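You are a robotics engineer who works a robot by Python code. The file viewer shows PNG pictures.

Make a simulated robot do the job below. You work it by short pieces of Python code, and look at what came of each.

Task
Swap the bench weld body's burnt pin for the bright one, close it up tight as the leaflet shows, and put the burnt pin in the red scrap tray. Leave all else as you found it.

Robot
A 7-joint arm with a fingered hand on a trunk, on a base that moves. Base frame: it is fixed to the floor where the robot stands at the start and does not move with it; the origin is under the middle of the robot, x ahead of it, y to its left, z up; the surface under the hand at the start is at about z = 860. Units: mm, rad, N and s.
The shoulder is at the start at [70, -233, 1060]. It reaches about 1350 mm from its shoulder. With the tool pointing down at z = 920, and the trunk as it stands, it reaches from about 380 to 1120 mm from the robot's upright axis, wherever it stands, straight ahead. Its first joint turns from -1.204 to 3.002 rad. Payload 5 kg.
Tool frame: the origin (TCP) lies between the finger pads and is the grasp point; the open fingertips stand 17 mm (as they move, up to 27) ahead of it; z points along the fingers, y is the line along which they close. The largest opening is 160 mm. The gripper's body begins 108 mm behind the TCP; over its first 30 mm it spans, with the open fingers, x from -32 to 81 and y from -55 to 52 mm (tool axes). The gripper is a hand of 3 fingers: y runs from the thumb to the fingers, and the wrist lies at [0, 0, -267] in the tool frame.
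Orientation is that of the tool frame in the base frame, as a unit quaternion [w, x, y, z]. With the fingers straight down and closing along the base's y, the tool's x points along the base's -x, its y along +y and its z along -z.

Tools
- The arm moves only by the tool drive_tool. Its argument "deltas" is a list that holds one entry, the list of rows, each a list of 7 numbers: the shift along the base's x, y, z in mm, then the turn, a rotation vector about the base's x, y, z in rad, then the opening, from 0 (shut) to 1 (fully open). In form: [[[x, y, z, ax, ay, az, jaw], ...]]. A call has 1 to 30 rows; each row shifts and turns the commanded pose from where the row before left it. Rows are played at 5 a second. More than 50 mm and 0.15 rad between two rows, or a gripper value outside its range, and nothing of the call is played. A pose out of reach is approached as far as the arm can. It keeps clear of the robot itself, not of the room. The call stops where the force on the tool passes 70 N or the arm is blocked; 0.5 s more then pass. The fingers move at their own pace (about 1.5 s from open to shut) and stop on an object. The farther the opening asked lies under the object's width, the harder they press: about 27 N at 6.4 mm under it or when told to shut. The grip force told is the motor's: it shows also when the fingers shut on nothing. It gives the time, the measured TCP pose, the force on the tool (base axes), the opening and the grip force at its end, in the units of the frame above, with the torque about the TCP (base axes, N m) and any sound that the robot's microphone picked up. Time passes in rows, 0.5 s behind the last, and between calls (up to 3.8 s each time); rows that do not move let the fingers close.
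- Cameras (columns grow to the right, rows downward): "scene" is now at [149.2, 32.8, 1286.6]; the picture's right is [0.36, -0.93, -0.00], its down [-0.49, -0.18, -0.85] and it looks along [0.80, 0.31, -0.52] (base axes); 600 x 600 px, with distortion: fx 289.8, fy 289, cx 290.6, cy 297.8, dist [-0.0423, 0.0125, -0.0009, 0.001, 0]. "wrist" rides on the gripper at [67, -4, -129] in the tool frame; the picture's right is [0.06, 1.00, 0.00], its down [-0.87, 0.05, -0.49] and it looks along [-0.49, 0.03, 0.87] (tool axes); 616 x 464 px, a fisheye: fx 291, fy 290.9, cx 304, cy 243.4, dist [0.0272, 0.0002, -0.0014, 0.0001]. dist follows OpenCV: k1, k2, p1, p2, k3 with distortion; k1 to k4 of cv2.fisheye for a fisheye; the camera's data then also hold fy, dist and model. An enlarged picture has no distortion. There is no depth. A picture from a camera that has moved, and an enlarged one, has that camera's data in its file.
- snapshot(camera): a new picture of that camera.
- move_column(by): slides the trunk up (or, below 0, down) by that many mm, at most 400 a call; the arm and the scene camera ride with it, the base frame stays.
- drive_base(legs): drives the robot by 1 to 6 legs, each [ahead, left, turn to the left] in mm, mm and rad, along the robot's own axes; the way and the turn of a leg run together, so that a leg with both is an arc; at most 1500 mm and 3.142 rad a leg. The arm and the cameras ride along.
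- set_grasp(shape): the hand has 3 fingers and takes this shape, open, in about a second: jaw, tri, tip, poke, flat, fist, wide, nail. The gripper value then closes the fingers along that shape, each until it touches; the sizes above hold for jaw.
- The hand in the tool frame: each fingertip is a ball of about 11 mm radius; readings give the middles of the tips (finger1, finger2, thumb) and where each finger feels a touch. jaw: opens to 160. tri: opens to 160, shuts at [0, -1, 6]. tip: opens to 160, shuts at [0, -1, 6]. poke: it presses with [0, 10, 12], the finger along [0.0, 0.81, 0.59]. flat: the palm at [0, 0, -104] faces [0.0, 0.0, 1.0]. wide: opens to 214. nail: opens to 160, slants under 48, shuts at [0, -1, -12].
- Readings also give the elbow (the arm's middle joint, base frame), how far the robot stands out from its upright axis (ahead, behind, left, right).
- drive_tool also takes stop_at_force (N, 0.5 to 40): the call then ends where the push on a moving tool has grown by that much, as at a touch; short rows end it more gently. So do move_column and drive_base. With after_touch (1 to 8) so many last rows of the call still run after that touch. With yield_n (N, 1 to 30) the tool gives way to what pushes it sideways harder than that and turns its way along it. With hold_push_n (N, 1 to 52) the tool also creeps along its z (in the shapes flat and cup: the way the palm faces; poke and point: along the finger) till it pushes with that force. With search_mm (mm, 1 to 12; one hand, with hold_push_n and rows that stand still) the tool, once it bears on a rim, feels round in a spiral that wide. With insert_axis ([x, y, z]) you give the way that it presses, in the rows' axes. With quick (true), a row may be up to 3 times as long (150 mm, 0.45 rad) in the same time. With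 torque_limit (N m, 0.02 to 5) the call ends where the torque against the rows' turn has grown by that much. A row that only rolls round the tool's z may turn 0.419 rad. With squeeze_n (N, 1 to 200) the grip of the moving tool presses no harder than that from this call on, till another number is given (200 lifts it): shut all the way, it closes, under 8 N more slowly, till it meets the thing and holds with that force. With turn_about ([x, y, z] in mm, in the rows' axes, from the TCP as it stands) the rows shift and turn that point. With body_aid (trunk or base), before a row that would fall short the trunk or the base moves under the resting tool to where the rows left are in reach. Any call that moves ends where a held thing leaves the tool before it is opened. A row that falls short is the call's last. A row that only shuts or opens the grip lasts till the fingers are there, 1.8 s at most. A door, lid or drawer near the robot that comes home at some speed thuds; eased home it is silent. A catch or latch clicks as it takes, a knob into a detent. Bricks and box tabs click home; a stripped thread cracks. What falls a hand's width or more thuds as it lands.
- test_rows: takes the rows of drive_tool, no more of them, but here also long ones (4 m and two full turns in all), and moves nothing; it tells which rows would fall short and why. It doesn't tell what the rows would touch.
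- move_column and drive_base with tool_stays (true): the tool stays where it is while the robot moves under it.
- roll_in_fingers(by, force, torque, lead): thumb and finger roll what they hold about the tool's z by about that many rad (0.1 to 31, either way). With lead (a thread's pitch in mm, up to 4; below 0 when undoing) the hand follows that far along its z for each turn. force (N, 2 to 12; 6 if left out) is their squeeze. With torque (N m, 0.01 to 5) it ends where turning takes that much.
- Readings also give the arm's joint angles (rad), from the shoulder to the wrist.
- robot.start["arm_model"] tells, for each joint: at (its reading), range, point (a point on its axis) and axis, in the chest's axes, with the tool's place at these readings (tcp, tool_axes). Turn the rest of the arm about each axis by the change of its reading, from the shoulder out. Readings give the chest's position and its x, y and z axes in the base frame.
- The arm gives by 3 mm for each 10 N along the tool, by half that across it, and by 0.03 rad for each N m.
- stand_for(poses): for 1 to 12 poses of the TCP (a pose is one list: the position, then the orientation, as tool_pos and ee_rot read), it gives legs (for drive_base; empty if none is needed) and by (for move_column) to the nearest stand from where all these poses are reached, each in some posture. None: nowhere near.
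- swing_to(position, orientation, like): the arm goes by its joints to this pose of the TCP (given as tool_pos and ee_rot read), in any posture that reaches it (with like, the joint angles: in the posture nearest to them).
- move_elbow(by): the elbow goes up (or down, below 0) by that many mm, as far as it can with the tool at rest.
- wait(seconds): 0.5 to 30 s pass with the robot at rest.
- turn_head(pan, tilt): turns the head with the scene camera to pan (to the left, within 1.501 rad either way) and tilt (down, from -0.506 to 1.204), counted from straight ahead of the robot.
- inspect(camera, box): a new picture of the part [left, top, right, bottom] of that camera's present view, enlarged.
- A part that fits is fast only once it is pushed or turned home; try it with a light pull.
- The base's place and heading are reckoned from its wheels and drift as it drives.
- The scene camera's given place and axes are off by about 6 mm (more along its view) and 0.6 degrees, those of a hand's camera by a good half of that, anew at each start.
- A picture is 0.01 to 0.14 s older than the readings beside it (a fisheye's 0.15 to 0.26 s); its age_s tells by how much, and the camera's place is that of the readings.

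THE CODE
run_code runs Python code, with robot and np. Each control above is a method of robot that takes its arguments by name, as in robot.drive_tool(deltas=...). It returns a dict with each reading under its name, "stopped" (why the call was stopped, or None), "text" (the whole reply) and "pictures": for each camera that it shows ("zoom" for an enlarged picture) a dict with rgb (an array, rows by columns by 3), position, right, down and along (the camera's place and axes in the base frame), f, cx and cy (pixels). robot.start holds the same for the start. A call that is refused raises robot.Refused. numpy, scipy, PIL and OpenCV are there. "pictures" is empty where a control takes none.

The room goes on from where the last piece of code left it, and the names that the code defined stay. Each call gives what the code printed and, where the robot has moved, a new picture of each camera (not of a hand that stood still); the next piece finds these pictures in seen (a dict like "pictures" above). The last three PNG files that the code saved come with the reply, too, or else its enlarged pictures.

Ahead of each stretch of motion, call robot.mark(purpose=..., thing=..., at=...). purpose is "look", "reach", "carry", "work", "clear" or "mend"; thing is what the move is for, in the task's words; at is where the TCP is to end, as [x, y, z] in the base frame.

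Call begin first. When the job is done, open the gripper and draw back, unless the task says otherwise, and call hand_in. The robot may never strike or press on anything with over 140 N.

Request:
begin()

```text
The code runs in /workdir/runs/start0.
clock: 0.0
tool_pos: [683.4, -118.3, 1189.5]
ee_rot: [-0.001, 0.0, 1.0, 0.002]
wrist_force: [0.5, 1.2, 0.4]
wrist_torque: [0.0, 0.04, -0.03]
opening: 160.0
grasp_force: 0.1
shape: jaw
fingertips: [[15.0, 90.5, 7.2], [-15.6, 90.7, 7.4], [0.2, -93.0, 5.4]]
joint angles: [2.623, 0.382, -2.129, 1.667, -1.461, 0.929, 1.051]
elbow: [350.4, -413.0, 1515.1]
trunk travel left (down, up): [-450.0, 490.0]
robot x, y, heading: [-1.2, -3.0, 0.003]
stands out: [749.0, 280.0, 280.0, 512.0]
chest position: [5.1, -3.6, 1060.1]
chest axes: [[1.0, 0.0, -0.0037], [0.0, 1.0, 0.0029], [0.0037, -0.0029, 1.0]]
head pan, tilt: [0.37, 0.546]
at 0 s; pictures: scene, wrist
```

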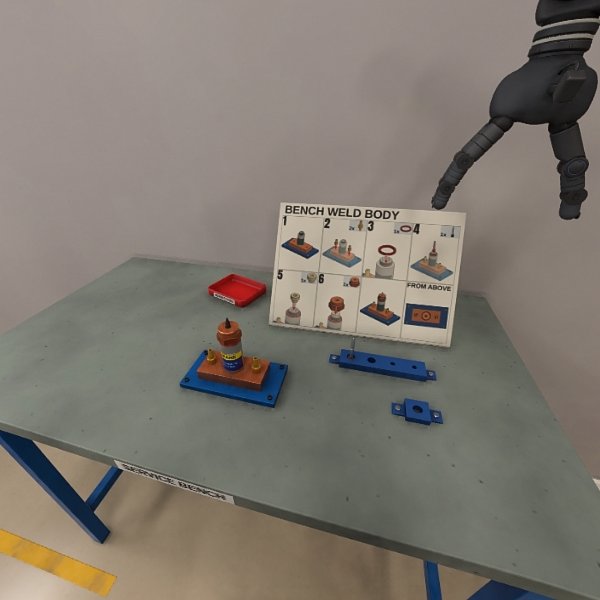

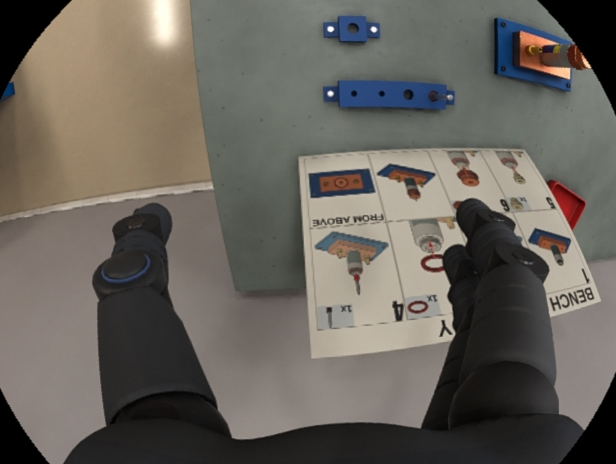

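```python
from PIL import Image
import json
print({k:v for k,v in robot.start.items() if k not in('pictures',)})
def sv(p,name,scale=1):
    im=Image.fromarray(p['rgb'])
    if scale!=1: im=im.resize((int(im.width*scale),int(im.height*scale)),Image.LANCZOS)
    im.save(name)
r=robot.inspect(camera='scene',box=[265,190,475,355]); z1=r['pictures']['zoom']; sv(z1,'a.png'); print(z1['rgb'].shape,{k:v for k,v in z1.items() if k!='rgb'})
r=robot.inspect(camera='scene',box=[175,300,295,420]); z2=r['pictures']['zoom']; sv(z2,'b.png')
r=robot.inspect(camera='scene',box=[320,320,450,450]); z3=r['pictures']['zoom']; sv(z3,'c.png')
```

```text
{'stopped': None, 'text': 'clock: 0.0\ntool_pos: [683.4, -118.3, 1189.5]\nee_rot: [-0.001, 0.0, 1.0, 0.002]\nwrist_force: [0.5, 1.2, 0.4]\nwrist_torque: [0.0, 0.04, -0.03]\nopening: 160.0\ngrasp_force: 0.1\nshape: jaw\nfingertips: [[15.0, 90.5, 7.2], [-15.6, 90.7, 7.4], [0.2, -93.0, 5.4]]\njoint angles: [2.623, 0.382, -2.129, 1.667, -1.461, 0.929, 1.051]\nelbow: [350.4, -413.0, 1515.1]\ntrunk travel left (down, up): [-450.0, 490.0]\nrobot x, y, heading: [-1.2, -3.0, 0.003]\nstands out: [749.0, 280.0, 280.0, 512.0]\nchest position: [5.1, -3.6, 1060.1]\nchest axes: [[1.0, 0.0, -0.0037], [0.0, 1.0, 0.0029], [0.0037, -0.0029, 1.0]]\nhead pan, tilt: [0.37, 0.546]', 'clock': 0.0, 'tool_pos': [683.4, -118.3, 1189.5], 'ee_rot': [-0.001, 0.0, 1.0, 0.002], 'wrist_force': [0.5, 1.2, 0.4], 'wrist_torque': [0.0, 0.04, -0.03], 'opening': 160.0, 'grasp_force': 0.1, 'shape': 'jaw', 'fingertips': [[15.0, 90.5, 7.2], [-15.6, 90.7, 7.4], [0.2, -93.0, 5.4]], 'joint angles': [2.623, 0.382, -2.129, 1.667, -1.461, 0.929, 1.051], 'elbow': [350.4, -413.0, 1515.1], 'trunk travel left (down, up)': [-450.0, 490.0], 'robot x, y, heading': [-1.2, -3.0, 0.003], 'stands out':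 [749.0, 280.0, 280.0, 512.0], 'chest position': [5.1, -3.6, 1060.1], 'chest axes': [[1.0, 0.0, -0.0037], [0.0, 1.0, 0.0029], [0.0037, -0.0029, 1.0]], 'head pan, tilt': [0.37, 0.546], 'arm_model': {'at': [2.62271, 0.38188, -2.12965, 1.66609, -1.46102, 0.92939, 1.05069], 'range': [[-1.15192, 2.96706], [-0.40143, 2.56563], [-2.56563, 2.56563], [0.03491, 2.51327], [-1.46608, 1.46608], [-2.00713, 2.00713], [-3.00197, 3.00197]], 'point': [[66.1, -142.2, 1.2], [66.1, -230.2, 1.4], [143.1, -292.5, 137.7], [346.1, -408.5, 456.0], [607.6, -72.4, 458.5], [673.5, -110.2, 402.7], [673.9, -110.4, 347.7]], 'axis': [[0.0, -1.0, 0.0029], [0.8702, -0.0014, -0.4928], [0.4573, -0.3703, 0.8085], [-0.6404, 0.4938, 0.5883], [0.514, -0.2937, 0.806], [0.4972, 0.8676, -0.0008], [0.0065, -0.0047, -1.0]], 'slides': [False, False, False, False, False, False, False], 'tcp': [675.2, -111.4, 136.0], 'tool_axes': [[-1.0, 0.0001, -0.0065], [0.0002, 1.0, -0.0047], [0.0065, -0.0047, -1.0]]}}
(600, 600, 3) {'position': array([ 149.2,   32.8, 1286.6]), 'right': array([ 0.3608, -0.9326, -0.004 ]), 'down': array([-0.4874, -0.1849, -0.8534]), 'along': array([ 0.7951,  0.3099, -0.5213]), 'f': 814.9, 'cx': 72.4, 'cy': 372.3, 'age_s': 0.036}
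at 0 s; pictures: a.png, b.png, c.png
```

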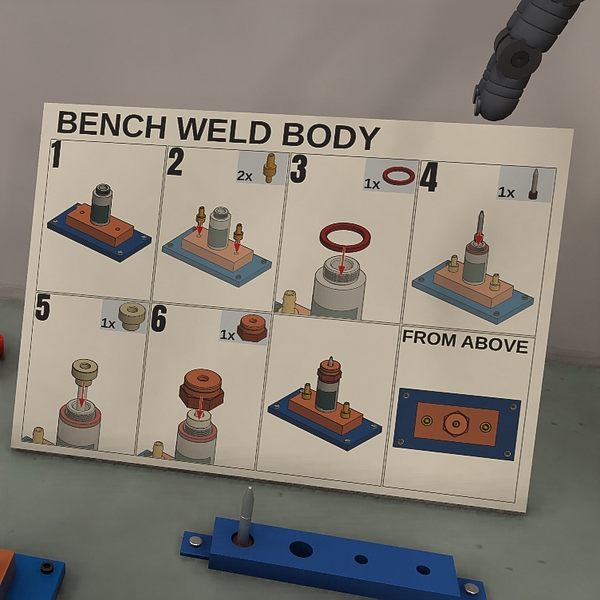

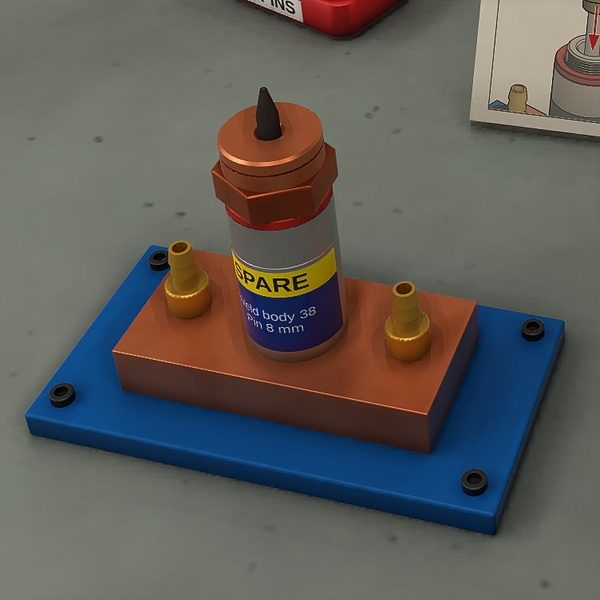

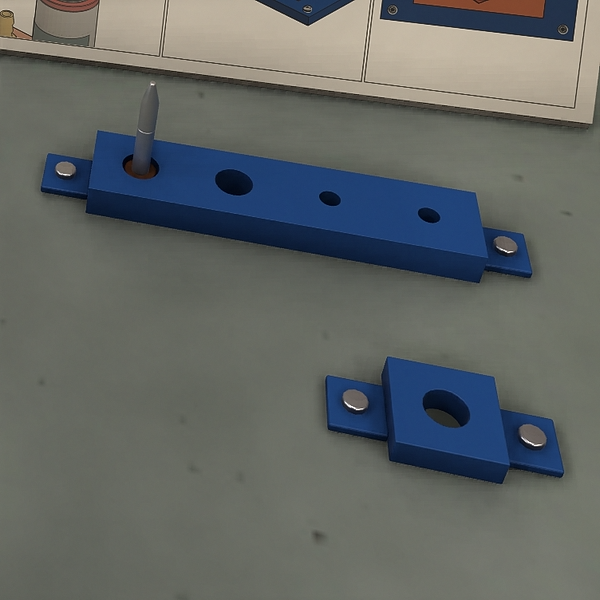

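```python
for n,b in zip('abc',[[355,212,465,292],[270,262,370,340],[355,265,455,343]]):
    r=robot.inspect(camera='scene',box=b); sv(r['pictures']['zoom'],n+'.png',1.5)
```

```text
at 0 s; pictures: a.png, b.png, c.png
```

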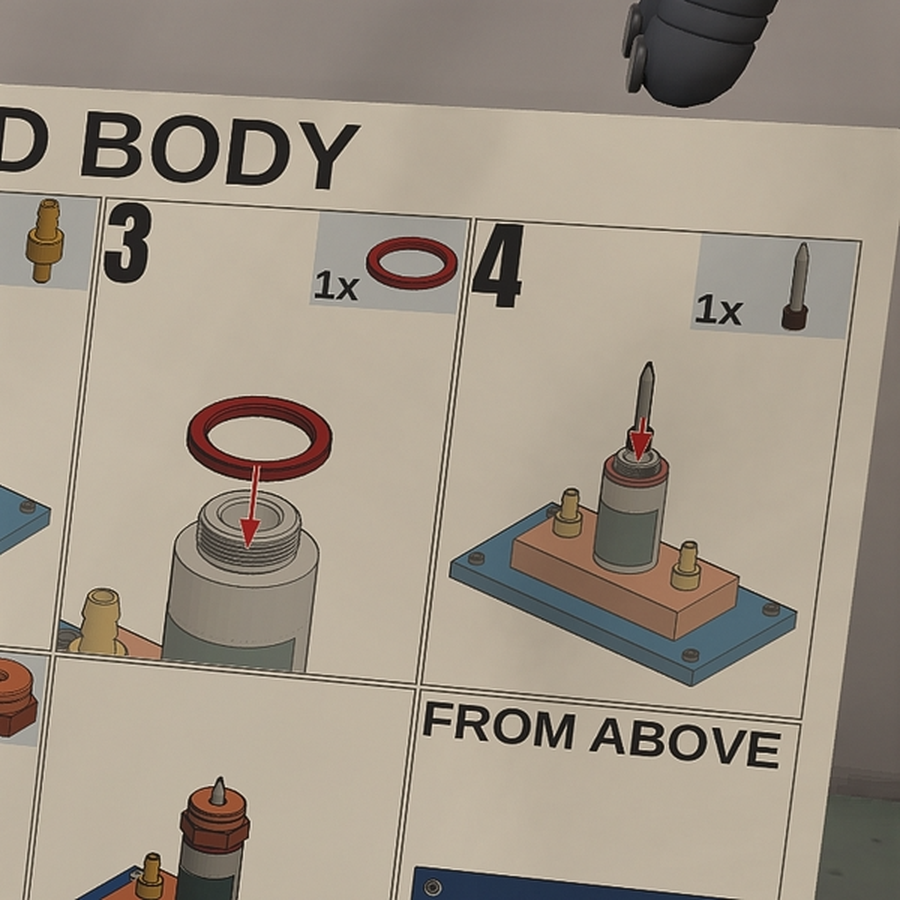

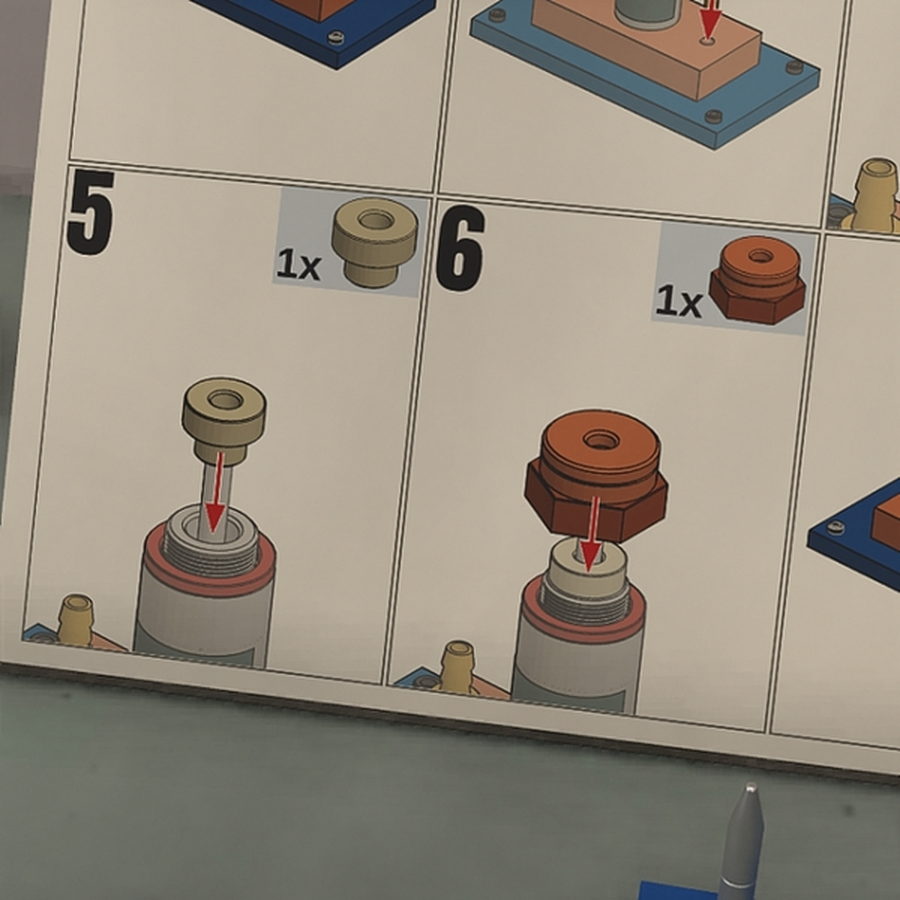

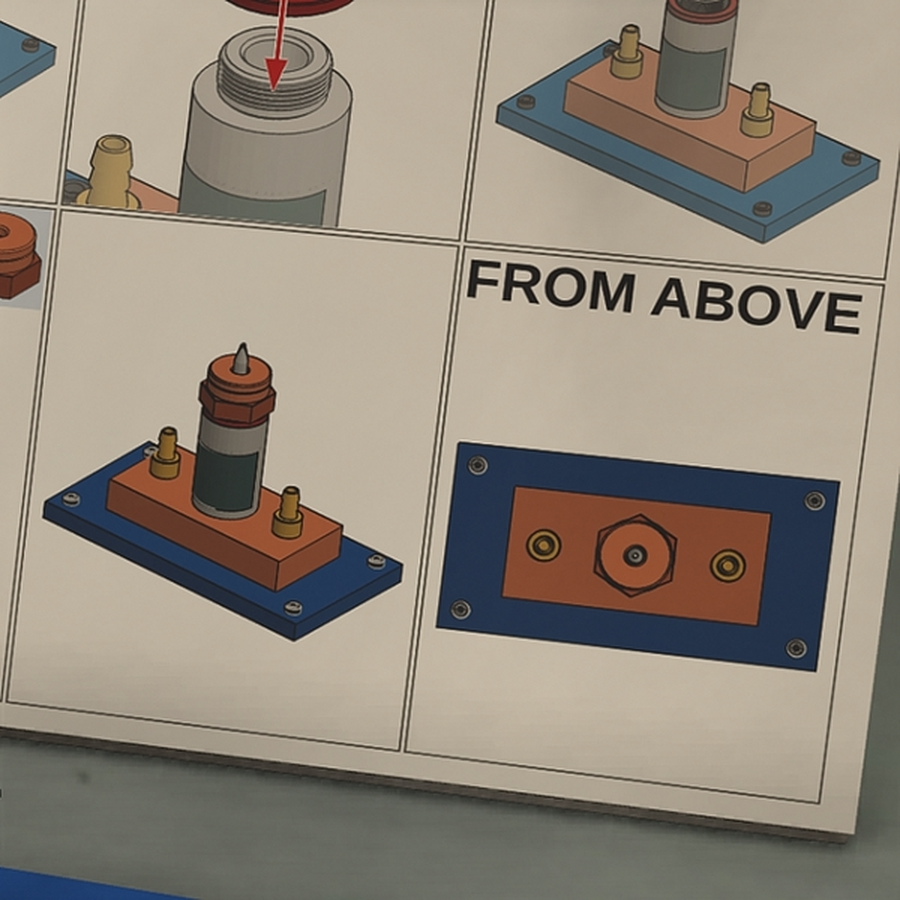

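```python
W=[]
for n,b in zip('abc',[[300,130,560,360],[310,0,470,130],[480,0,616,110]]):
    r=robot.inspect(camera='wrist',box=b); W.append(r['pictures']['zoom']); sv(r['pictures']['zoom'],n+'.png',1.5)
print({k:v for k,v in W[0].items() if k!='rgb'})
print({k:v for k,v in robot.start['pictures']['wrist'].items() if k!='rgb'})
print({k:v for k,v in robot.start['pictures']['scene'].items() if k!='rgb'})
```

```text
{'position': array([ 617.6, -122.8, 1317.9]), 'right': array([-0.0623,  0.9981,  0.0011]), 'down': array([0.8697, 0.0538, 0.4908]), 'along': array([ 0.4898,  0.0315, -0.8713]), 'f': 484.3, 'cx': 6.8, 'cy': 303.4, 'age_s': 0.192}
{'position': array([ 617.6, -122.8, 1317.9]), 'right': array([-0.0623,  0.9981,  0.0011]), 'down': array([0.8697, 0.0538, 0.4908]), 'along': array([ 0.4898,  0.0315, -0.8713]), 'f': 291.0, 'cx': 304.0, 'cy': 243.4, 'fy': 290.9, 'dist': array([ 0.0272,  0.0002, -0.0014,  0.0001]), 'model': 'fisheye', 'age_s': 0.192}
{'position': array([ 149.2,   32.8, 1286.6]), 'right': array([ 0.3608, -0.9326, -0.004 ]), 'down': array([-0.4874, -0.1849, -0.8534]), 'along': array([ 0.7951,  0.3099, -0.5213]), 'f': 289.8, 'cx': 290.6, 'cy': 297.8, 'fy': 289.0, 'dist': array([-0.0423,  0.0125, -0.0009,  0.001 ,  0.    ]), 'model': 'radial', 'age_s': 0.036}
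at 0 s; pictures: a.png, b.png, c.png
```

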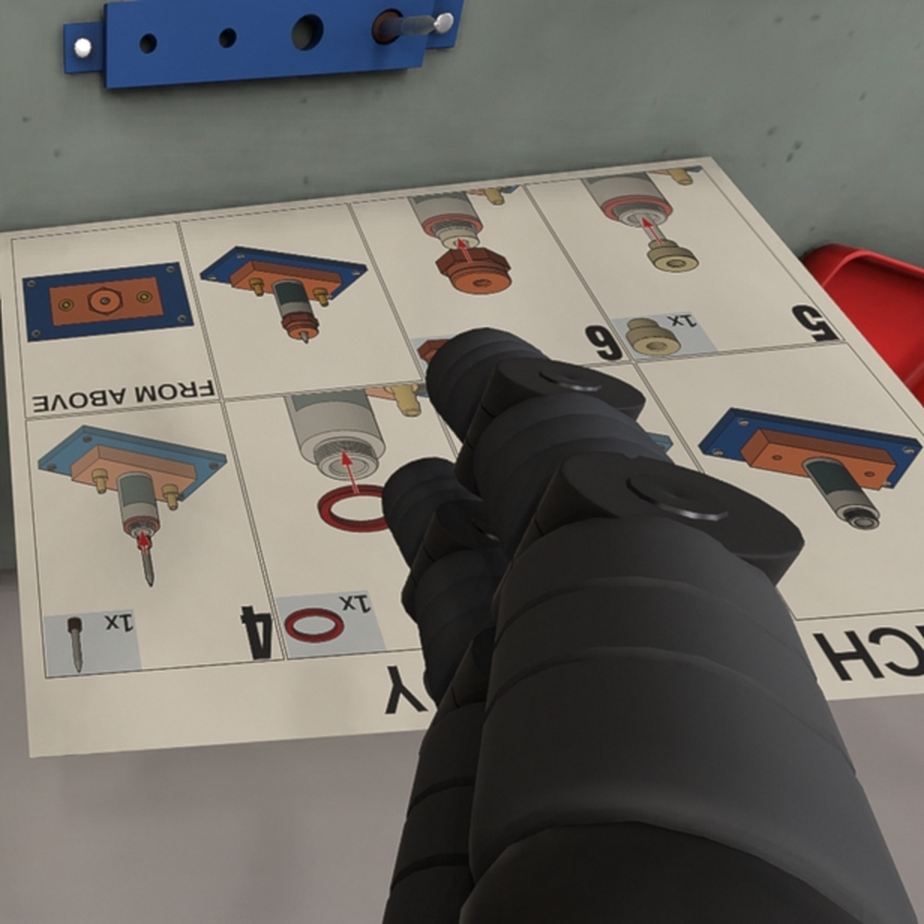

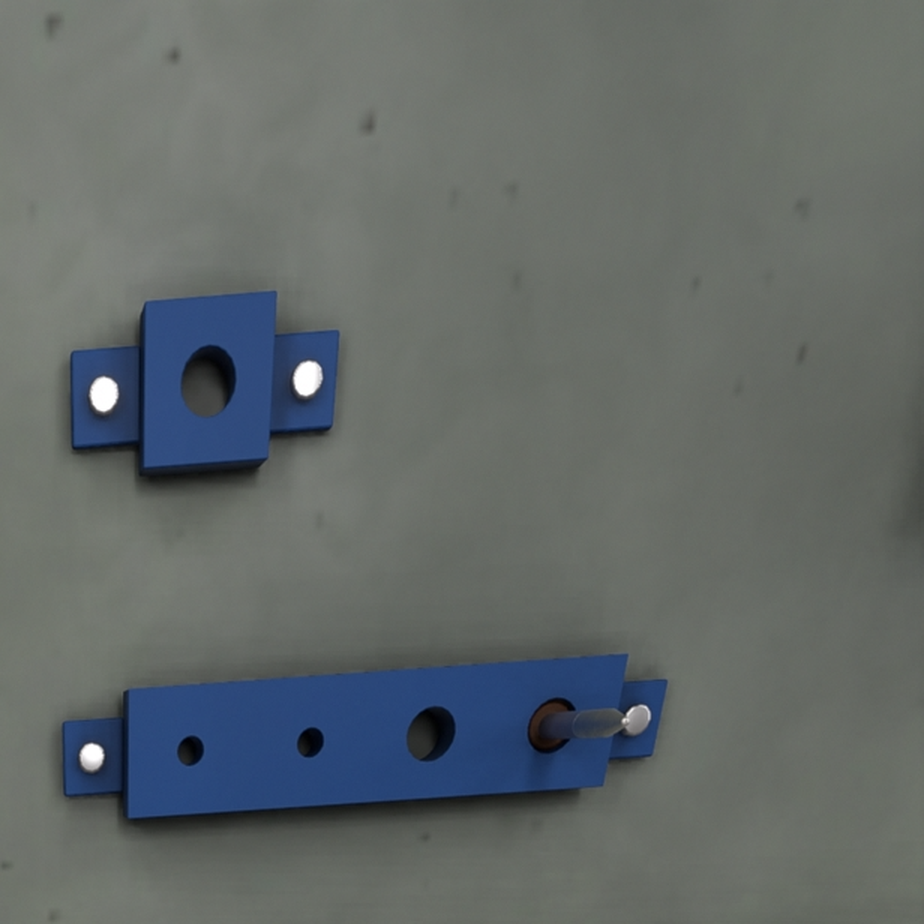

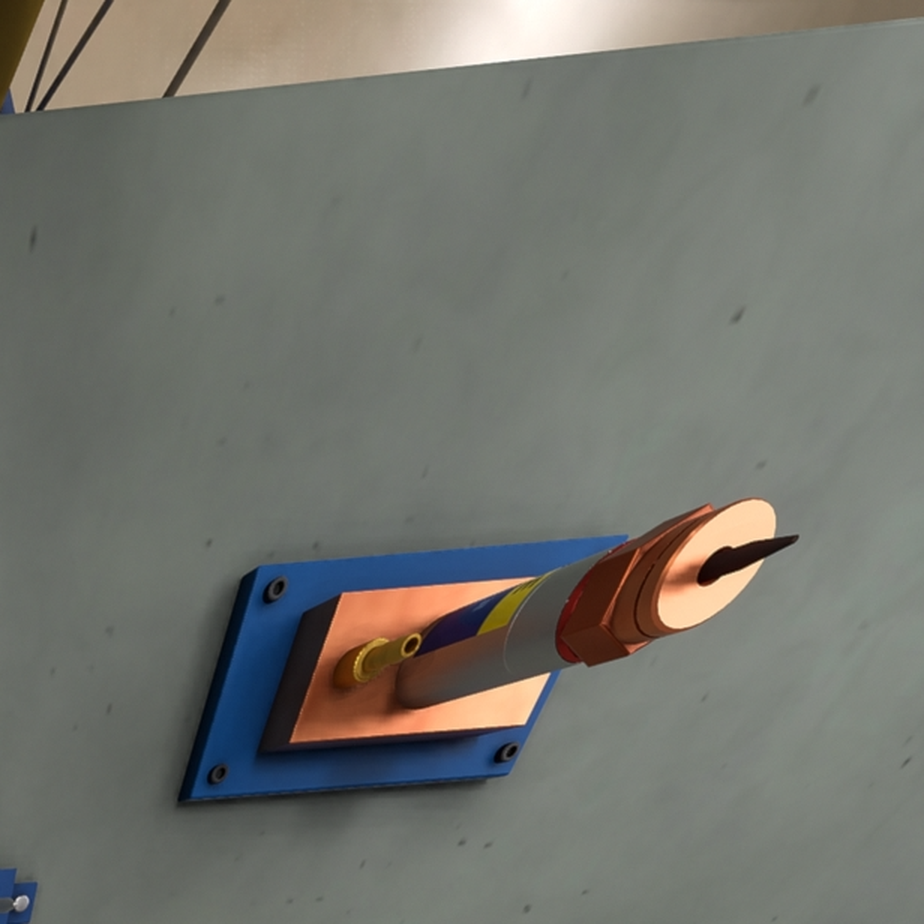

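```python
import cv2
from scipy.spatial.transform import Rotation as Ro
np.set_printoptions(precision=2,suppress=True)
def ray(p,u,v):
    if 'dist' in p and p.get('model'):
        K=np.array([[p['f'],0,p['cx']],[0,p['fy'],p['cy']],[0,0,1.]])
        pt=np.array([[[u,v]]],float)
        if p['model']=='fisheye': x,y=cv2.fisheye.undistortPoints(pt,K,np.array(p['dist'],float))[0,0]
        else: x,y=cv2.undistortPoints(pt,K,np.array(p['dist'],float))[0,0]
    else: x,y=(u-p['cx'])/p['f'],(v-p['cy'])/p['f']
    d=x*np.array(p['right'])+y*np.array(p['down'])+np.array(p['along'])
    return np.array(p['position'],float),d/np.linalg.norm(d)
def tri(*rs):
    A=np.zeros((3,3));b=np.zeros(3)
    for o,d in rs:
        M=np.eye(3)-np.outer(d,d);A+=M;b+=M@o
    x=np.linalg.solve(A,b)
    return x,[round(float(np.linalg.norm(np.cross(x-o,d))),2) for o,d in rs]
def onz(r,z):
    o,d=r; return o+d*(z-o[2])/d[2]
def proj(p,X):
    v=np.array(X,float)-p['position']; x,y,z=v@p['right'],v@p['down'],v@p['along']
    if p.get('model'):
        K=np.array([[p['f'],0,p['cx']],[0,p['fy'],p['cy']],[0,0,1.]])
        if p['model']=='fisheye': return cv2.fisheye.distortPoints(np.array([[[x/z,y/z]]]),K,np.array(p['dist'],float))[0,0]
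        return cv2.projectPoints(np.array([[x,y,z]]),np.zeros(3),np.zeros(3),K,np.array(p['dist'],float))[0][0,0]
    return np.array([p['cx']+p['f']*x/z,p['cy']+p['f']*y/z])
def s15(u,v): return ((u+.5)/1.5-.5,(v+.5)/1.5-.5)
pairs={'burnt tip':(z2,(264,88),W[2],(797,538)),'boltFR':(z2,(474,478),W[2],(277,588)),'boltBR':(z2,(533,326),W[2],(218,773)),'boltBL':(z2,(159,257),W[2],(509,751)),'nip':(z2,(404,289),W[2],(412,645)),
'captop':(z2,(269,133),W[2],(717,565)),
'bright tip':(z3,(153,85),W[1],(627,722)),'h1':(z3,(141,167),W[1],(551,724)),'h2':(z3,(234,182),W[1],(431,733)),'h3':(z3,(329,198),W[1],(310,741)),'h4':(z3,(428,215),W[1],(190,750)),
'rv1':(z3,(65,169),W[1],(637,719)),'rv2':(z3,(506,244),W[1],(92,757)),'blk':(z3,(446,408),W[1],(208,381)),'rv3':(z3,(355,400),W[1],(308,379)),'rv4':(z3,(533,436),W[1],(103,394)),'plateBRbottom':(z2,(561,346),W[2],(179,801))}
P0={}
for k,(a,ua,b,ub) in pairs.items():
    x,e=tri(ray(a,*ua),ray(b,*s15(*ub))); P0[k]=x; print(k,x,e)
S0=robot.start['pictures']['scene']
print('tray',onz(ray(S0,237,291),865))
for uv in [(269,324),(450,347)]: print('leaf',onz(ray(S0,*uv),860))
W0=robot.start['pictures']['wrist']
print(tri(ray(S0,466,213),ray(W0,311,358)),tri(ray(S0,281,203),ray(W0,600,301)),tri(ray(S0,450,347),ray(W0,299,156)))
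for uv in [(0,423),(300,515),(599,592),(135,257),(485,293)]: print('table',onz(ray(S0,*uv),860))
r=robot.inspect(camera='scene',box=[200,315,260,375]); z4=r['pictures']['zoom']; sv(z4,'a.png',1.5)
r=robot.inspect(camera='scene',box=[325,325,385,385]); z5=r['pictures']['zoom']; sv(z5,'b.png',1.5)
r=robot.inspect(camera='scene',box=[195,250,285,330]); z6=r['pictures']['zoom']; sv(z6,'c.png',1.5)
```

```text
burnt tip [ 472.93  271.49 1011.22] [0.0, 0.0]
boltFR [446.05 186.13 882.46] [2.47, 2.47]
boltBR [521.59 195.52 881.57] [2.48, 2.48]
boltBL [501.52 356.2  883.35] [1.58, 1.58]
nip [478.92 227.76 929.26] [1.03, 1.03]
captop [472.67 271.91 992.48] [0.03, 0.03]
bright tip [596.91  76.   927.39] [1.54, 1.54]
h1 [596.83  75.23 879.72] [2.61, 2.61]
h2 [602.14  34.83 879.61] [2.82, 2.82]
h3 [607.32  -5.74 879.08] [3.45, 3.45]
h4 [612.73 -46.59 878.47] [3.74, 3.74]
rv1 [592.94 108.59 870.91] [2.36, 2.36]
rv2 [616.97 -79.74 869.53] [3.72, 3.72]
blk [514.66 -55.58 875.56] [4.07, 4.07]
rv3 [510.83 -24.29 870.33] [3.64, 3.64]
rv4 [518.55 -86.82 869.78] [4.28, 4.28]
plateBRbottom [532.43 189.23 864.17] [1.06, 1.06]
tray [772.34 443.12 865.  ]
leaf [665.26 291.35 860.  ]
leaf [ 728.96 -120.42  860.  ]
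(array([ 872.57,  -97.88, 1117.9 ]), [1.39, 1.39]) (array([ 793.79,  307.75, 1123.54]), [1.11, 1.11]) (array([ 716.3 , -120.68,  868.34]), [3.5, 3.5])
table [243.46 599.69 860.  ]
table [305.7   82.55 860.  ]
table [ 352.17 -238.78  860.  ]
table [866.76 938.93 860.  ]
table [1026.51 -236.63  860.  ]
at 0 s; pictures: a.png, b.png, c.png
```

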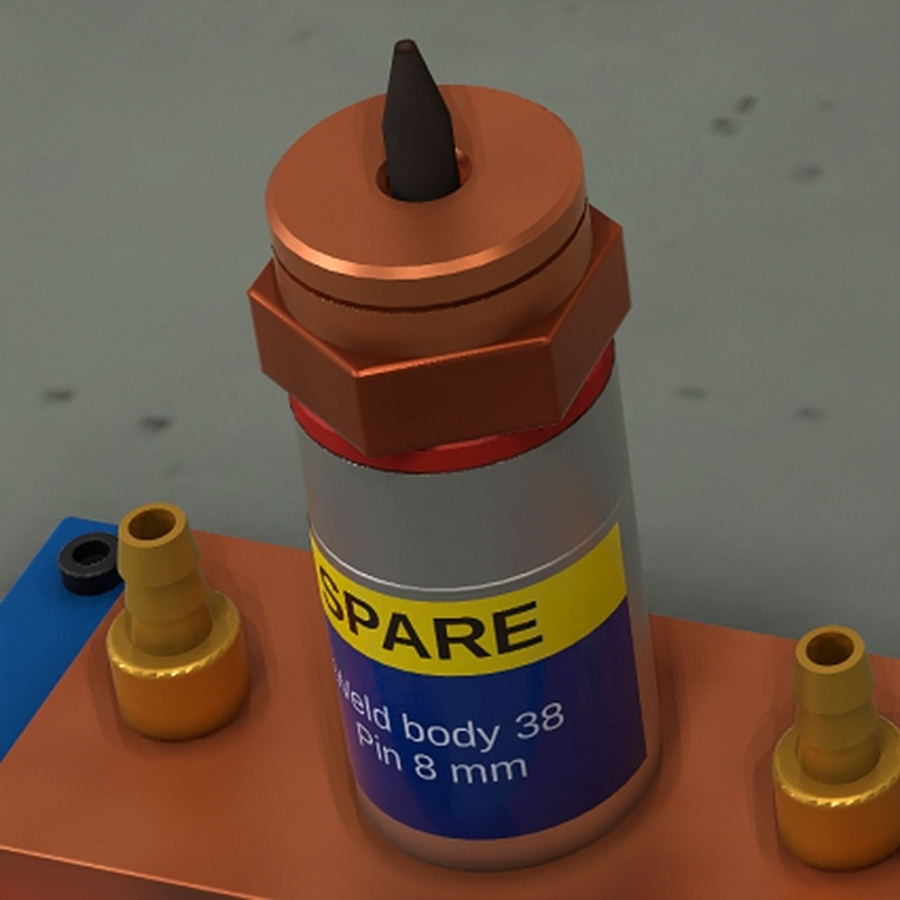

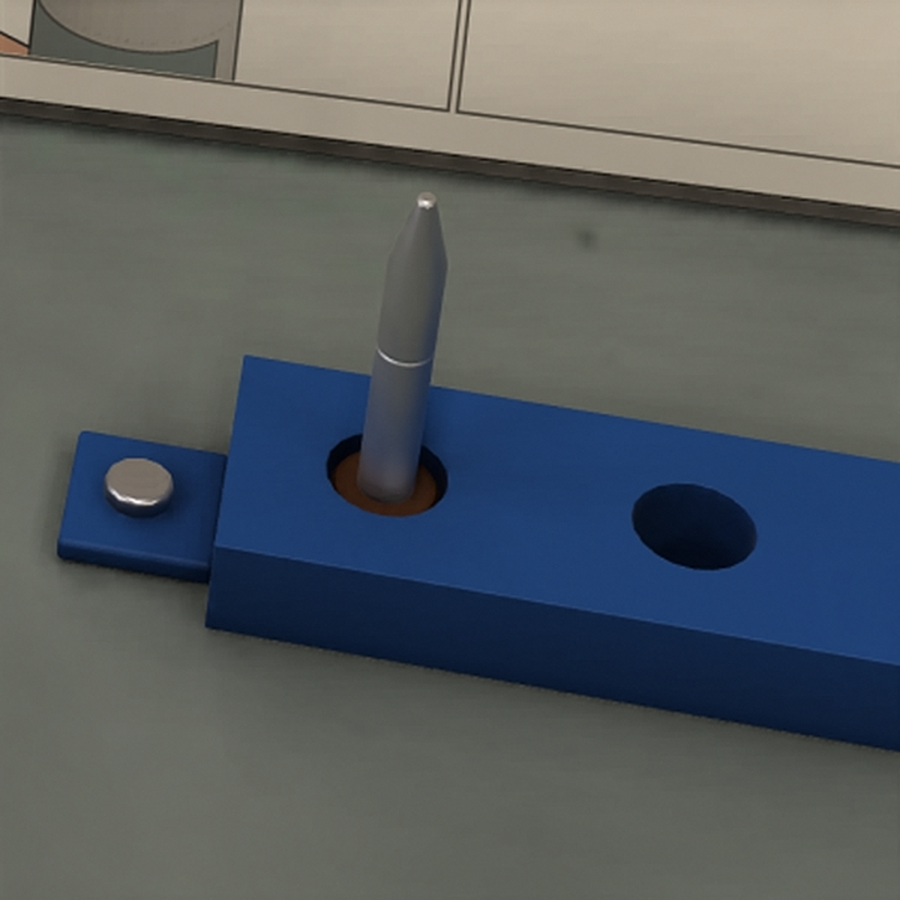

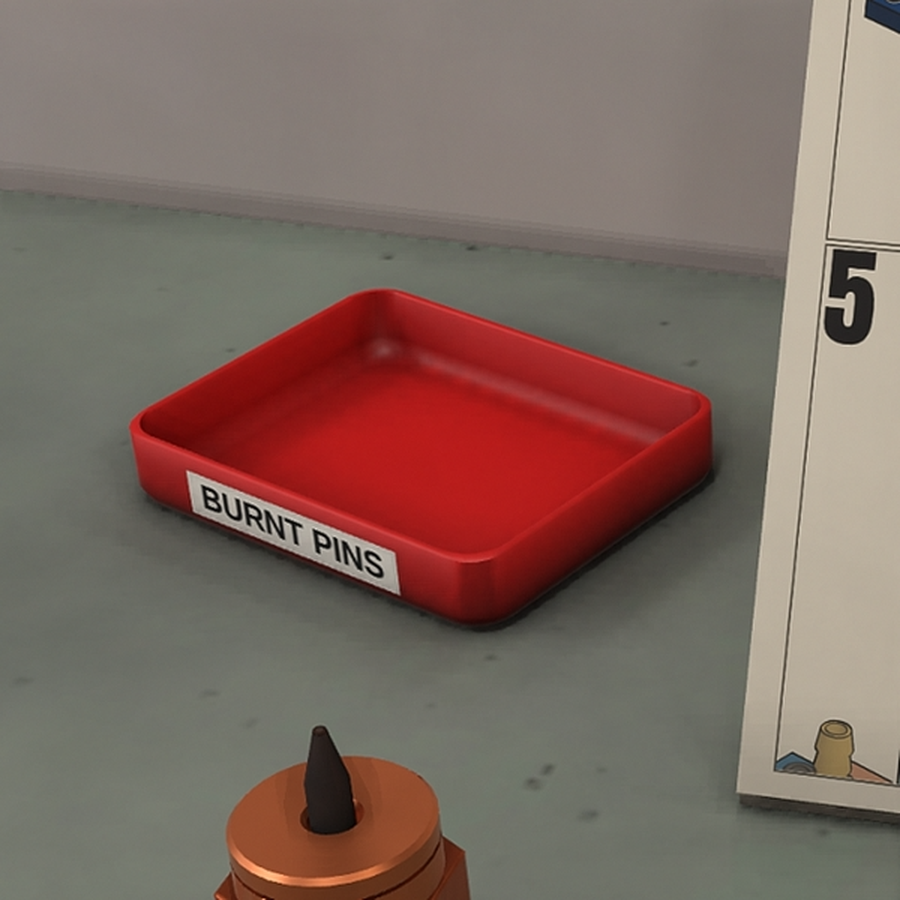

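```python
from scipy.optimize import least_squares
top=[(249,292),(358,374),(549,341),(622,226)];bot=[(263,371),(367,454),(558,421),(631,305)]
def f(p):
    cx,cy,R,a,zt,zb=p;res=[]
    for i in range(4):
        an=a+i*np.pi/3
        for z,uv in((zt,top[i]),(zb,bot[i])):
            res+=list(proj(z4,[cx+R*np.cos(an),cy+R*np.sin(an),z])-s15(*uv))
    res+=[(cx-472.8)*20]
    return res
s=least_squares(f,[472.8,271.7,22,2.3,980,966]);print(s.x,np.degrees(s.x[3]),np.abs(s.fun).max())
ax=s.x[:2]
def onaxis(p,uv,ax=ax):
    return tri(ray(p,*uv),(np.array([ax[0],ax[1],0]),np.array([0,0,1.])))
print('captop',onaxis(z4,s15(424,180)),'tip',onaxis(z4,s15(404,46)))
zt=onaxis(z4,s15(424,180))[0][2]
for uv in[(266,205),(583,160),(377,182),(470,165)]: print(np.linalg.norm(onz(ray(z4,*s15(*uv)),zt)[:2]-ax))
# rack holes
for a,b in[((327,470),(447,483)),((632,518),(757,537))]: print('hole',np.linalg.norm(onz(ray(z5,*s15(*a)),879.5)-onz(ray(z5,*s15(*b)),879.5)))
print('blk hole',np.linalg.norm(onz(ray(z3,423,405),876)-onz(ray(z3,470,412),876)))
print('blk',[onz(ray(z3,*uv),876) for uv in[(387,357),(494,378),(508,465),(395,443)]])
print('tray',[onz(ray(z6,*s15(*uv)),885) for uv in[(131,425),(380,290),(711,402),(480,562)]])
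def quat(yaw): # tool down; yaw=0 is the start heading
    R=Ro.from_rotvec([0,0,yaw])*Ro.from_matrix(np.diag([-1,1,-1.]));q=R.as_quat();return [q[3],q[0],q[1],q[2]]
print(robot.stand_for(poses=[[473,272,975]+quat(0),[473,272,1060]+quat(0),[597,76,910]+quat(0),[515,-56,885]+quat(0),[772,443,900]+quat(0)]))
print(robot.test_rows(deltas=[[[-210,390,-120,0,0,0,1],[0,0,-90,0,0,0,1]]])['text'])
print(robot.test_rows(deltas=[[[-210,390,-120,0,0,-1.5,1],[0,0,-90,0,0,0,1]]])['text'])
```

```text
[472.8  271.61  21.07   2.22 981.05 969.54] 126.9923689492649 1.5707434129636795
captop (array([472.75, 271.68, 992.31]), [0.09, 0.09]) tip (array([ 472.73,  271.7 , 1010.84]), [0.12, 0.12])
17.650152920276945
17.593187790745645
5.434715602295217
5.286660967434262
hole 16.079905332248707
hole 16.299122463274443
blk hole 16.435667728944054
blk [array([532.07, -30.38, 876.  ]), array([536.32, -68.44, 876.  ]), array([498.38, -72.26, 876.  ]), array([493.46, -34.72, 876.  ])]
tray [array([730.86, 511.65, 885.  ]), array([830.49, 489.6 , 885.  ]), array([801.75, 362.69, 885.  ]), array([701.35, 382.27, 885.  ])]
{'stopped': None, 'text': 'legs: [[0.0, 150.0, 0.0]]\nby: 0.0', 'legs': [[0.0, 150.0, 0.0]], 'by': 0.0, 'pictures': {}}
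every row is in reach
fingertips at the last pose, as now bent (base frame): [[458.0, 363.0, 974.0], [488.0, 363.0, 974.0], [473.0, 181.0, 976.0]]
would fall short: row 1, 2 (row 1: joint 5, 7 at its end (1 is at the shoulder); short by 87.0 mm and 0.297 rad; another posture of the arm reaches the last pose; with body_aid the robot looks for a place from which the rows are in reach)
fingertips at the last pose, as now bent (base frame): [[562.0, 294.0, 974.0], [564.0, 264.0, 974.0], [381.0, 266.0, 976.0]]
at 0 s; pictures: scene, wrist
```

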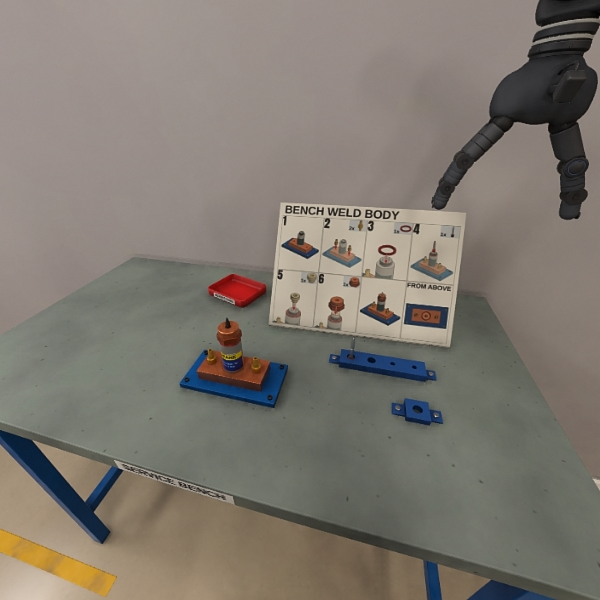

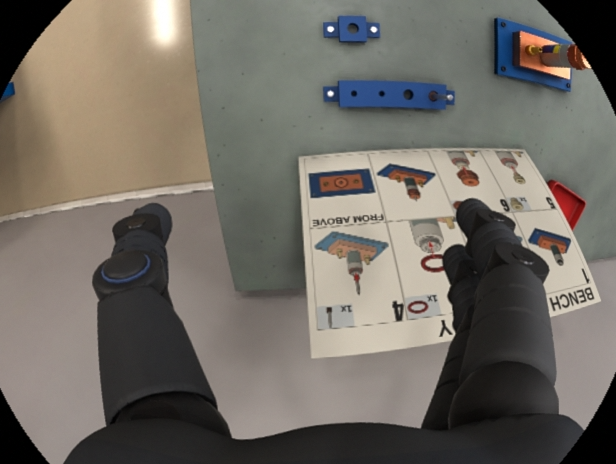

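```python
AM=robot.start['arm_model']
q0=np.array(AM['at']);PT=np.array(AM['point']);AX=np.array(AM['axis']);AX/=np.linalg.norm(AX,axis=1)[:,None];RG=np.array(AM['range'])
def fk(q,chest=np.array([5.1,-3.6,1060.1]),CA=np.array(robot.start['chest axes']).T):
    R=np.eye(3);t=np.zeros(3);pts=[]
    for i in range(7):
        pts.append(chest+CA@(R@PT[i]+t))
        Ri=Ro.from_rotvec(AX[i]*(q[i]-q0[i])).as_matrix()
        t=t+R@(PT[i]-Ri@PT[i]);R=R@Ri
    return chest+CA@(R@np.array(AM['tcp'])+t),CA@R@np.array(AM['tool_axes']).T,np.array(pts)
print(fk(q0)[0])
def Rt(yaw): return Ro.from_rotvec([0,0,yaw]).as_matrix()@np.diag([-1,1,-1.])
def ik(pos,yaw,qi,chest=np.array([5.1,-3.6,1060.1])):
    def f(q):
        p,R,_=fk(q,chest)
        return np.r_[(p-pos),Ro.from_matrix(R@Rt(yaw).T).as_rotvec()*300,(q-qi)*1.0]
    s=least_squares(f,np.clip(qi,RG[:,0]+1e-3,RG[:,1]-1e-3),bounds=(RG[:,0],RG[:,1]))
    return s.x,np.linalg.norm(s.fun[:3]),np.linalg.norm(s.fun[3:6])/300
for dy,dz in[(0,0),(150,0),(300,0),(0,150),(150,150),(0,-100)]:
    ch=np.array([5.1,-3.6+dy,1060.1+dz]);print('base',dy,dz)
    for nm,p in[('cap',[473,272,975]),('above',[473,272,1080]),('pin',[597,76,910]),('blk',[515,-56,885]),('tray',[766,436,900])]:
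        q,e,er=ik(np.array(p,float),0,q0,ch);print('  ',nm,q,round(e,1),round(er,3),fk(q,ch)[2][3])
cur=np.array(robot.start['tool_pos'])
for p in[[473,272,975],[473,272,1080],[597,76,910],[515,-56,885],[766,436,900],[766,436,1000]]:
    print(p,robot.test_rows(deltas=[[list(np.array(p)-cur)+[0,0,0,1]]])['text'].split('\n')[0], robot.stand_for(poses=[p+quat(0)])['text'])
```

```text
[ 680.8  -115.39 1193.28]
base 0 0
   cap [ 2.3  -0.07 -1.67  1.89 -1.17  0.64  2.05] 0.0 0.0 [ 490.08 -159.64 1429.22]
   above [ 2.42 -0.04 -1.62  1.79 -1.25  0.8   1.95] 0.0 0.0 [ 442.34 -172.2  1479.3 ]
   pin [ 2.25  0.24 -1.91  2.02 -1.13  0.52  1.78] 0.0 0.0 [ 510.81 -334.28 1397.49]
   blk [ 2.32  0.47 -1.98  2.34 -1.08  0.45  1.84] 0.0 0.0 [ 458.76 -459.47 1400.77]
   tray [ 1.95 -0.4  -1.76  0.88 -1.47  0.47  1.29] 16.5 0.068 [ 540.28   19.77 1240.86]
base 150 0
   cap [ 2.35  0.19 -1.73  2.15 -1.11  0.63  2.05] 0.0 0.0 [ 473.12 -156.02 1448.01]
   above [ 2.46  0.22 -1.67  2.05 -1.2   0.81  1.94] 0.0 0.0 [ 423.11 -170.89 1491.21]
   pin [ 2.32  0.49 -2.03  2.16 -1.14  0.5   1.63] 0.0 0.0 [ 456.31 -317.92 1397.84]
   blk [ 2.43  0.75 -2.15  2.41 -1.16  0.44  1.57] 0.0 0.0 [ 368.15 -444.75 1374.27]
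   tray [ 2.13 -0.2  -2.01  1.26 -1.2   0.69  1.47] 0.0 0.0 [ 541.06   61.3  1334.48]
base 300 0
   cap [ 2.44  0.46 -1.85  2.34 -1.09  0.64  1.92] 0.0 0.0 [ 412.86 -151.69 1451.29]
   above [ 2.56  0.48 -1.79  2.22 -1.19  0.84  1.81] 0.0 0.0 [ 360.6  -161.26 1486.47]
   pin [ 2.42  0.73 -2.19  2.21 -1.21  0.48  1.38] 0.0 0.0 [ 376.87 -284.96 1377.  ]
   blk [ 2.57  1.03 -2.33  2.37 -1.34  0.42  1.2 ] 0.0 0.0 [ 261.79 -401.41 1309.34]
   tray [ 2.16  0.06 -2.03  1.54 -1.18  0.6   1.46] 0.0 0.0 [ 548.8    65.69 1358.48]
base 0 150
   cap [ 2.12 -0.13 -1.78  1.96 -1.1   0.4   2.12] 0.0 0.0 [ 546.11 -126.1  1492.91]
   above [ 2.25 -0.08 -1.7   1.92 -1.14  0.57  2.08] 0.0 0.0 [ 508.27 -150.88 1555.47]
   pin [ 2.06  0.2  -2.01  2.05 -1.06  0.28  1.81] 0.0 0.0 [ 570.94 -311.22 1457.79]
   blk [ 2.09  0.41 -2.1   2.35 -1.03  0.14  1.85] 0.0 0.0 [ 539.14 -427.77 1456.05]
   tray [ 1.7  -0.4  -1.69  0.87 -1.47  0.2   1.28] 12.9 0.053 [ 569.76   20.12 1272.12]
base 150 150
   cap [ 2.16  0.12 -1.85  2.22 -1.05  0.35  2.11] 0.0 0.0 [ 543.07 -115.32 1515.86]
   above [ 2.3   0.18 -1.76  2.18 -1.09  0.55  2.08] 0.0 0.0 [ 494.39 -145.42 1576.6 ]
   pin [ 2.12  0.45 -2.13  2.19 -1.05  0.23  1.66] 0.0 0.0 [ 524.54 -301.   1463.87]
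   blk [ 2.18  0.71 -2.26  2.42 -1.07  0.11  1.58] 0.0 0.0 [ 449.74 -428.84 1444.06]
   tray [ 1.95 -0.2  -2.06  1.3  -1.11  0.51  1.53] 0.0 0.0 [ 582.07   62.62 1396.06]
base 0 -100
   cap [ 2.41 -0.04 -1.62  1.79 -1.24  0.79  1.95] 0.0 0.0 [ 444.83 -171.92 1377.04]
   above [ 2.55 -0.05 -1.62  1.64 -1.35  0.96  1.78] 0.0 0.0 [ 386.18 -168.97 1422.59]
   pin [ 2.36  0.26 -1.86  1.95 -1.2   0.68  1.71] 0.0 0.0 [ 466.98 -340.79 1346.29]
   blk [ 2.45  0.5  -1.91  2.27 -1.14  0.65  1.78] 0.0 0.0 [ 405.66 -473.51 1344.69]
   tray [ 2.12 -0.4  -1.84  0.88 -1.43  0.68  1.29] 22.2 0.094 [ 504.6    19.15 1215.57]
[473, 272, 975] every row is in reach legs: []
by: 0.0
[473, 272, 1080] every row is in reach legs: []
by: 0.0
[597, 76, 910] every row is in reach legs: []
by: 0.0
[515, -56, 885] every row is in reach legs: []
by: 0.0
[766, 436, 900] would fall short: row 1 (row 1: the arm would meet the robot's body; short by 81.0 mm and 0.0 rad; no clear posture reaches the last pose from here; it does with the base 100.0 mm ahead and 0.0 to the left; it does with the tool turned by [0.262, 0.0, 0.0] rad about the base axes; with body_aid the robot looks for a place from which the rows are in reach) legs: [[75.0, 75.0, 0.0]]
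by: 0.0
[766, 436, 1000] would fall short: row 1 (row 1: the arm would meet the robot's body; short by 122.0 mm and 0.0 rad; no clear posture reaches the last pose from here; it does with the base 71.0 mm ahead and 71.0 to the left; it does with the tool turned by [0.262, 0.0, 0.0] rad about the base axes; with body_aid the robot looks for a place from which the rows are in reach) legs: [[75.0, 75.0, 0.0]]
by: 100.0
at 0 s; pictures: scene, wrist
```

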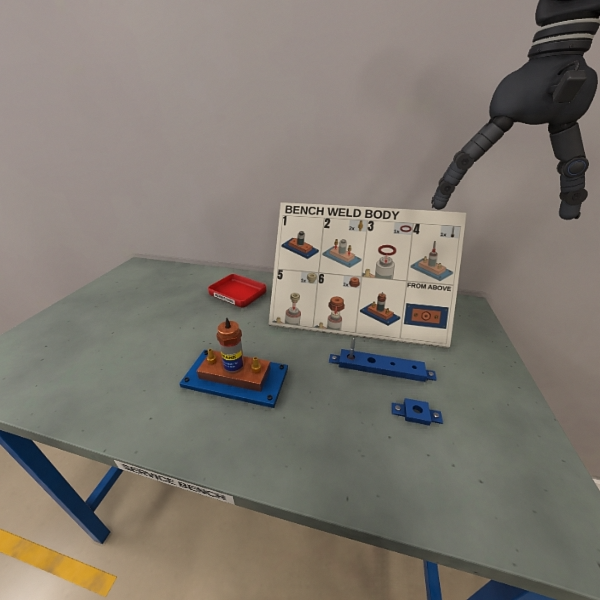

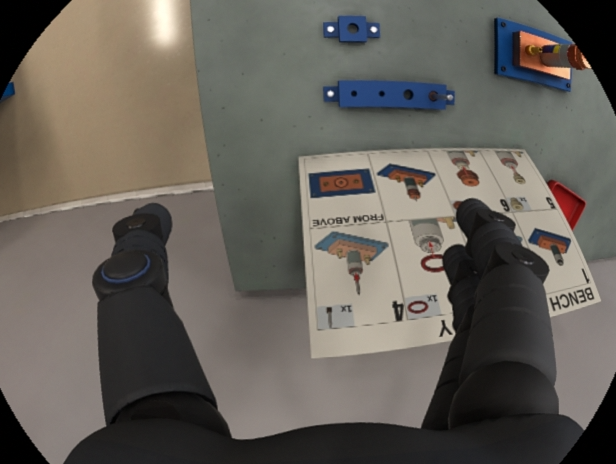

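```python
def show(r):
    for k in['stopped','clock','tool_pos','ee_rot','wrist_force','wrist_torque','opening','grasp_force','fingertips','joint angles']:
        print(k,r.get(k),end='; ')
    print()
robot.mark(purpose='reach',thing='cap of the bench weld body',at=[473,272,985])
r=robot.drive_base(legs=[[-25,200,0]]);print(r['text']);last=r
```

```text
clock: 2.0
tool_pos: [658.5, 82.9, 1190.2]
ee_rot: [-0.001, 0.002, 1.0, 0.001]
wrist_force: [0.3, 0.1, 0.2]
wrist_torque: [-0.04, 0.04, 0.0]
opening: 160.1
grasp_force: 0.0
shape: jaw
fingertips: [[14.6, 90.1, 5.9], [-14.6, 90.4, 6.1], [0.2, -93.0, 5.4]]
joint angles: [2.621, 0.382, -2.129, 1.665, -1.461, 0.93, 1.049]
elbow: [324.3, -213.7, 1514.7]
trunk travel left (down, up): [-450.0, 490.0]
robot x, y, heading: [-24.7, 202.9, -0.005]
stands out: [749.0, 280.0, 280.0, 511.0]
chest position: [-21.7, 200.5, 1058.7]
chest axes: [[1.0, -0.0036, -0.0036], [0.0036, 1.0, 0.0023], [0.0036, -0.0023, 1.0]]
head pan, tilt: [0.37, 0.546]
at 2 s; pictures: scene, wrist
```

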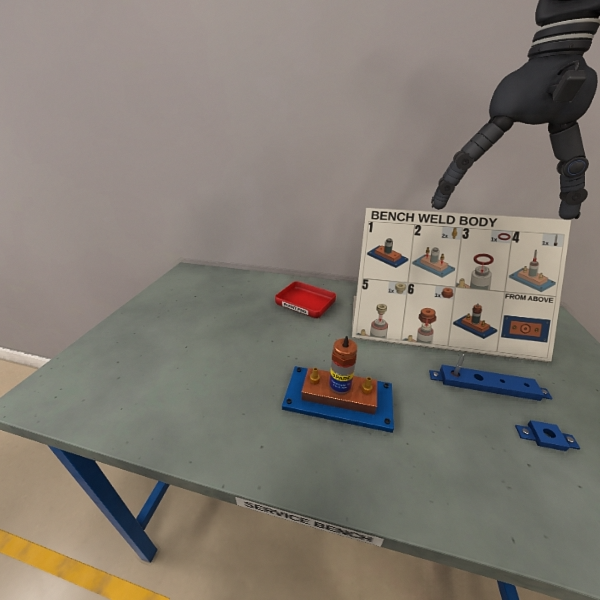

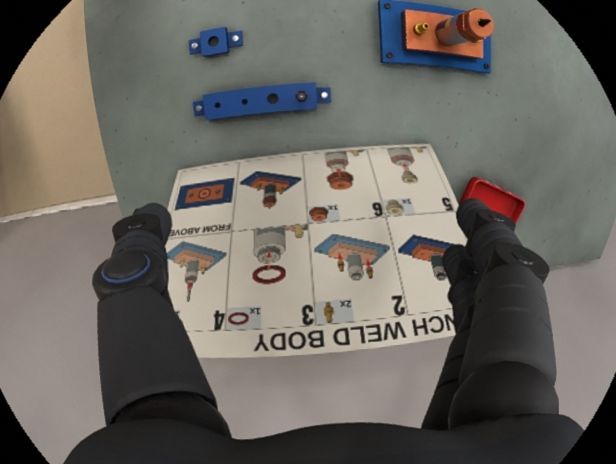

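```python
def zoom(cam,X,half,name=None,scale=1.5):
    p=robot.snapshot(camera=cam)['pictures'][cam]
    u,v=proj(p,X);H,Wd=p['rgb'].shape[:2]
    box=[int(max(0,u-half)),int(max(0,v-half)),int(min(Wd,u+half)),int(min(H,v+half))]
    z=robot.inspect(camera=cam,box=box)['pictures']['zoom']
    if name: sv(z,name,scale)
    return z
A1=zoom('scene',[473,272,950],50,'a.png')
A2=zoom('wrist',[473,272,940],60,'b.png')
A3=zoom('wrist',[570,10,880],80,'c.png')
st1=last
cur=np.array(last['tool_pos'])
for yaw in(0.122,-0.925):
  print(robot.test_rows(deltas=[[list(np.array([473,272,1060])-cur)+[0,0,yaw,.5],[0,0,-90,0,0,0,.5]]])['text'])
for p in[[597,76,910],[515,-56,885],[766,436,900],[766,436,1000]]:
    print(p,robot.test_rows(deltas=[[list(np.array(p)-cur)+[0,0,0,1]]])['text'].split('\n')[0])
```

```text
every row is in reach
fingertips at the last pose, as now bent (base frame): [[446.0, 360.0, 965.0], [476.0, 363.0, 965.0], [483.0, 181.0, 965.0]]
every row is in reach
fingertips at the last pose, as now bent (base frame): [[535.0, 338.0, 965.0], [553.0, 314.0, 965.0], [398.0, 217.0, 965.0]]
[597, 76, 910] every row is in reach
[515, -56, 885] every row is in reach
[766, 436, 900] every row is in reach
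[766, 436, 1000] every row is in reach
at 2 s; pictures: scene, wrist, a.png, b.png, c.png
```

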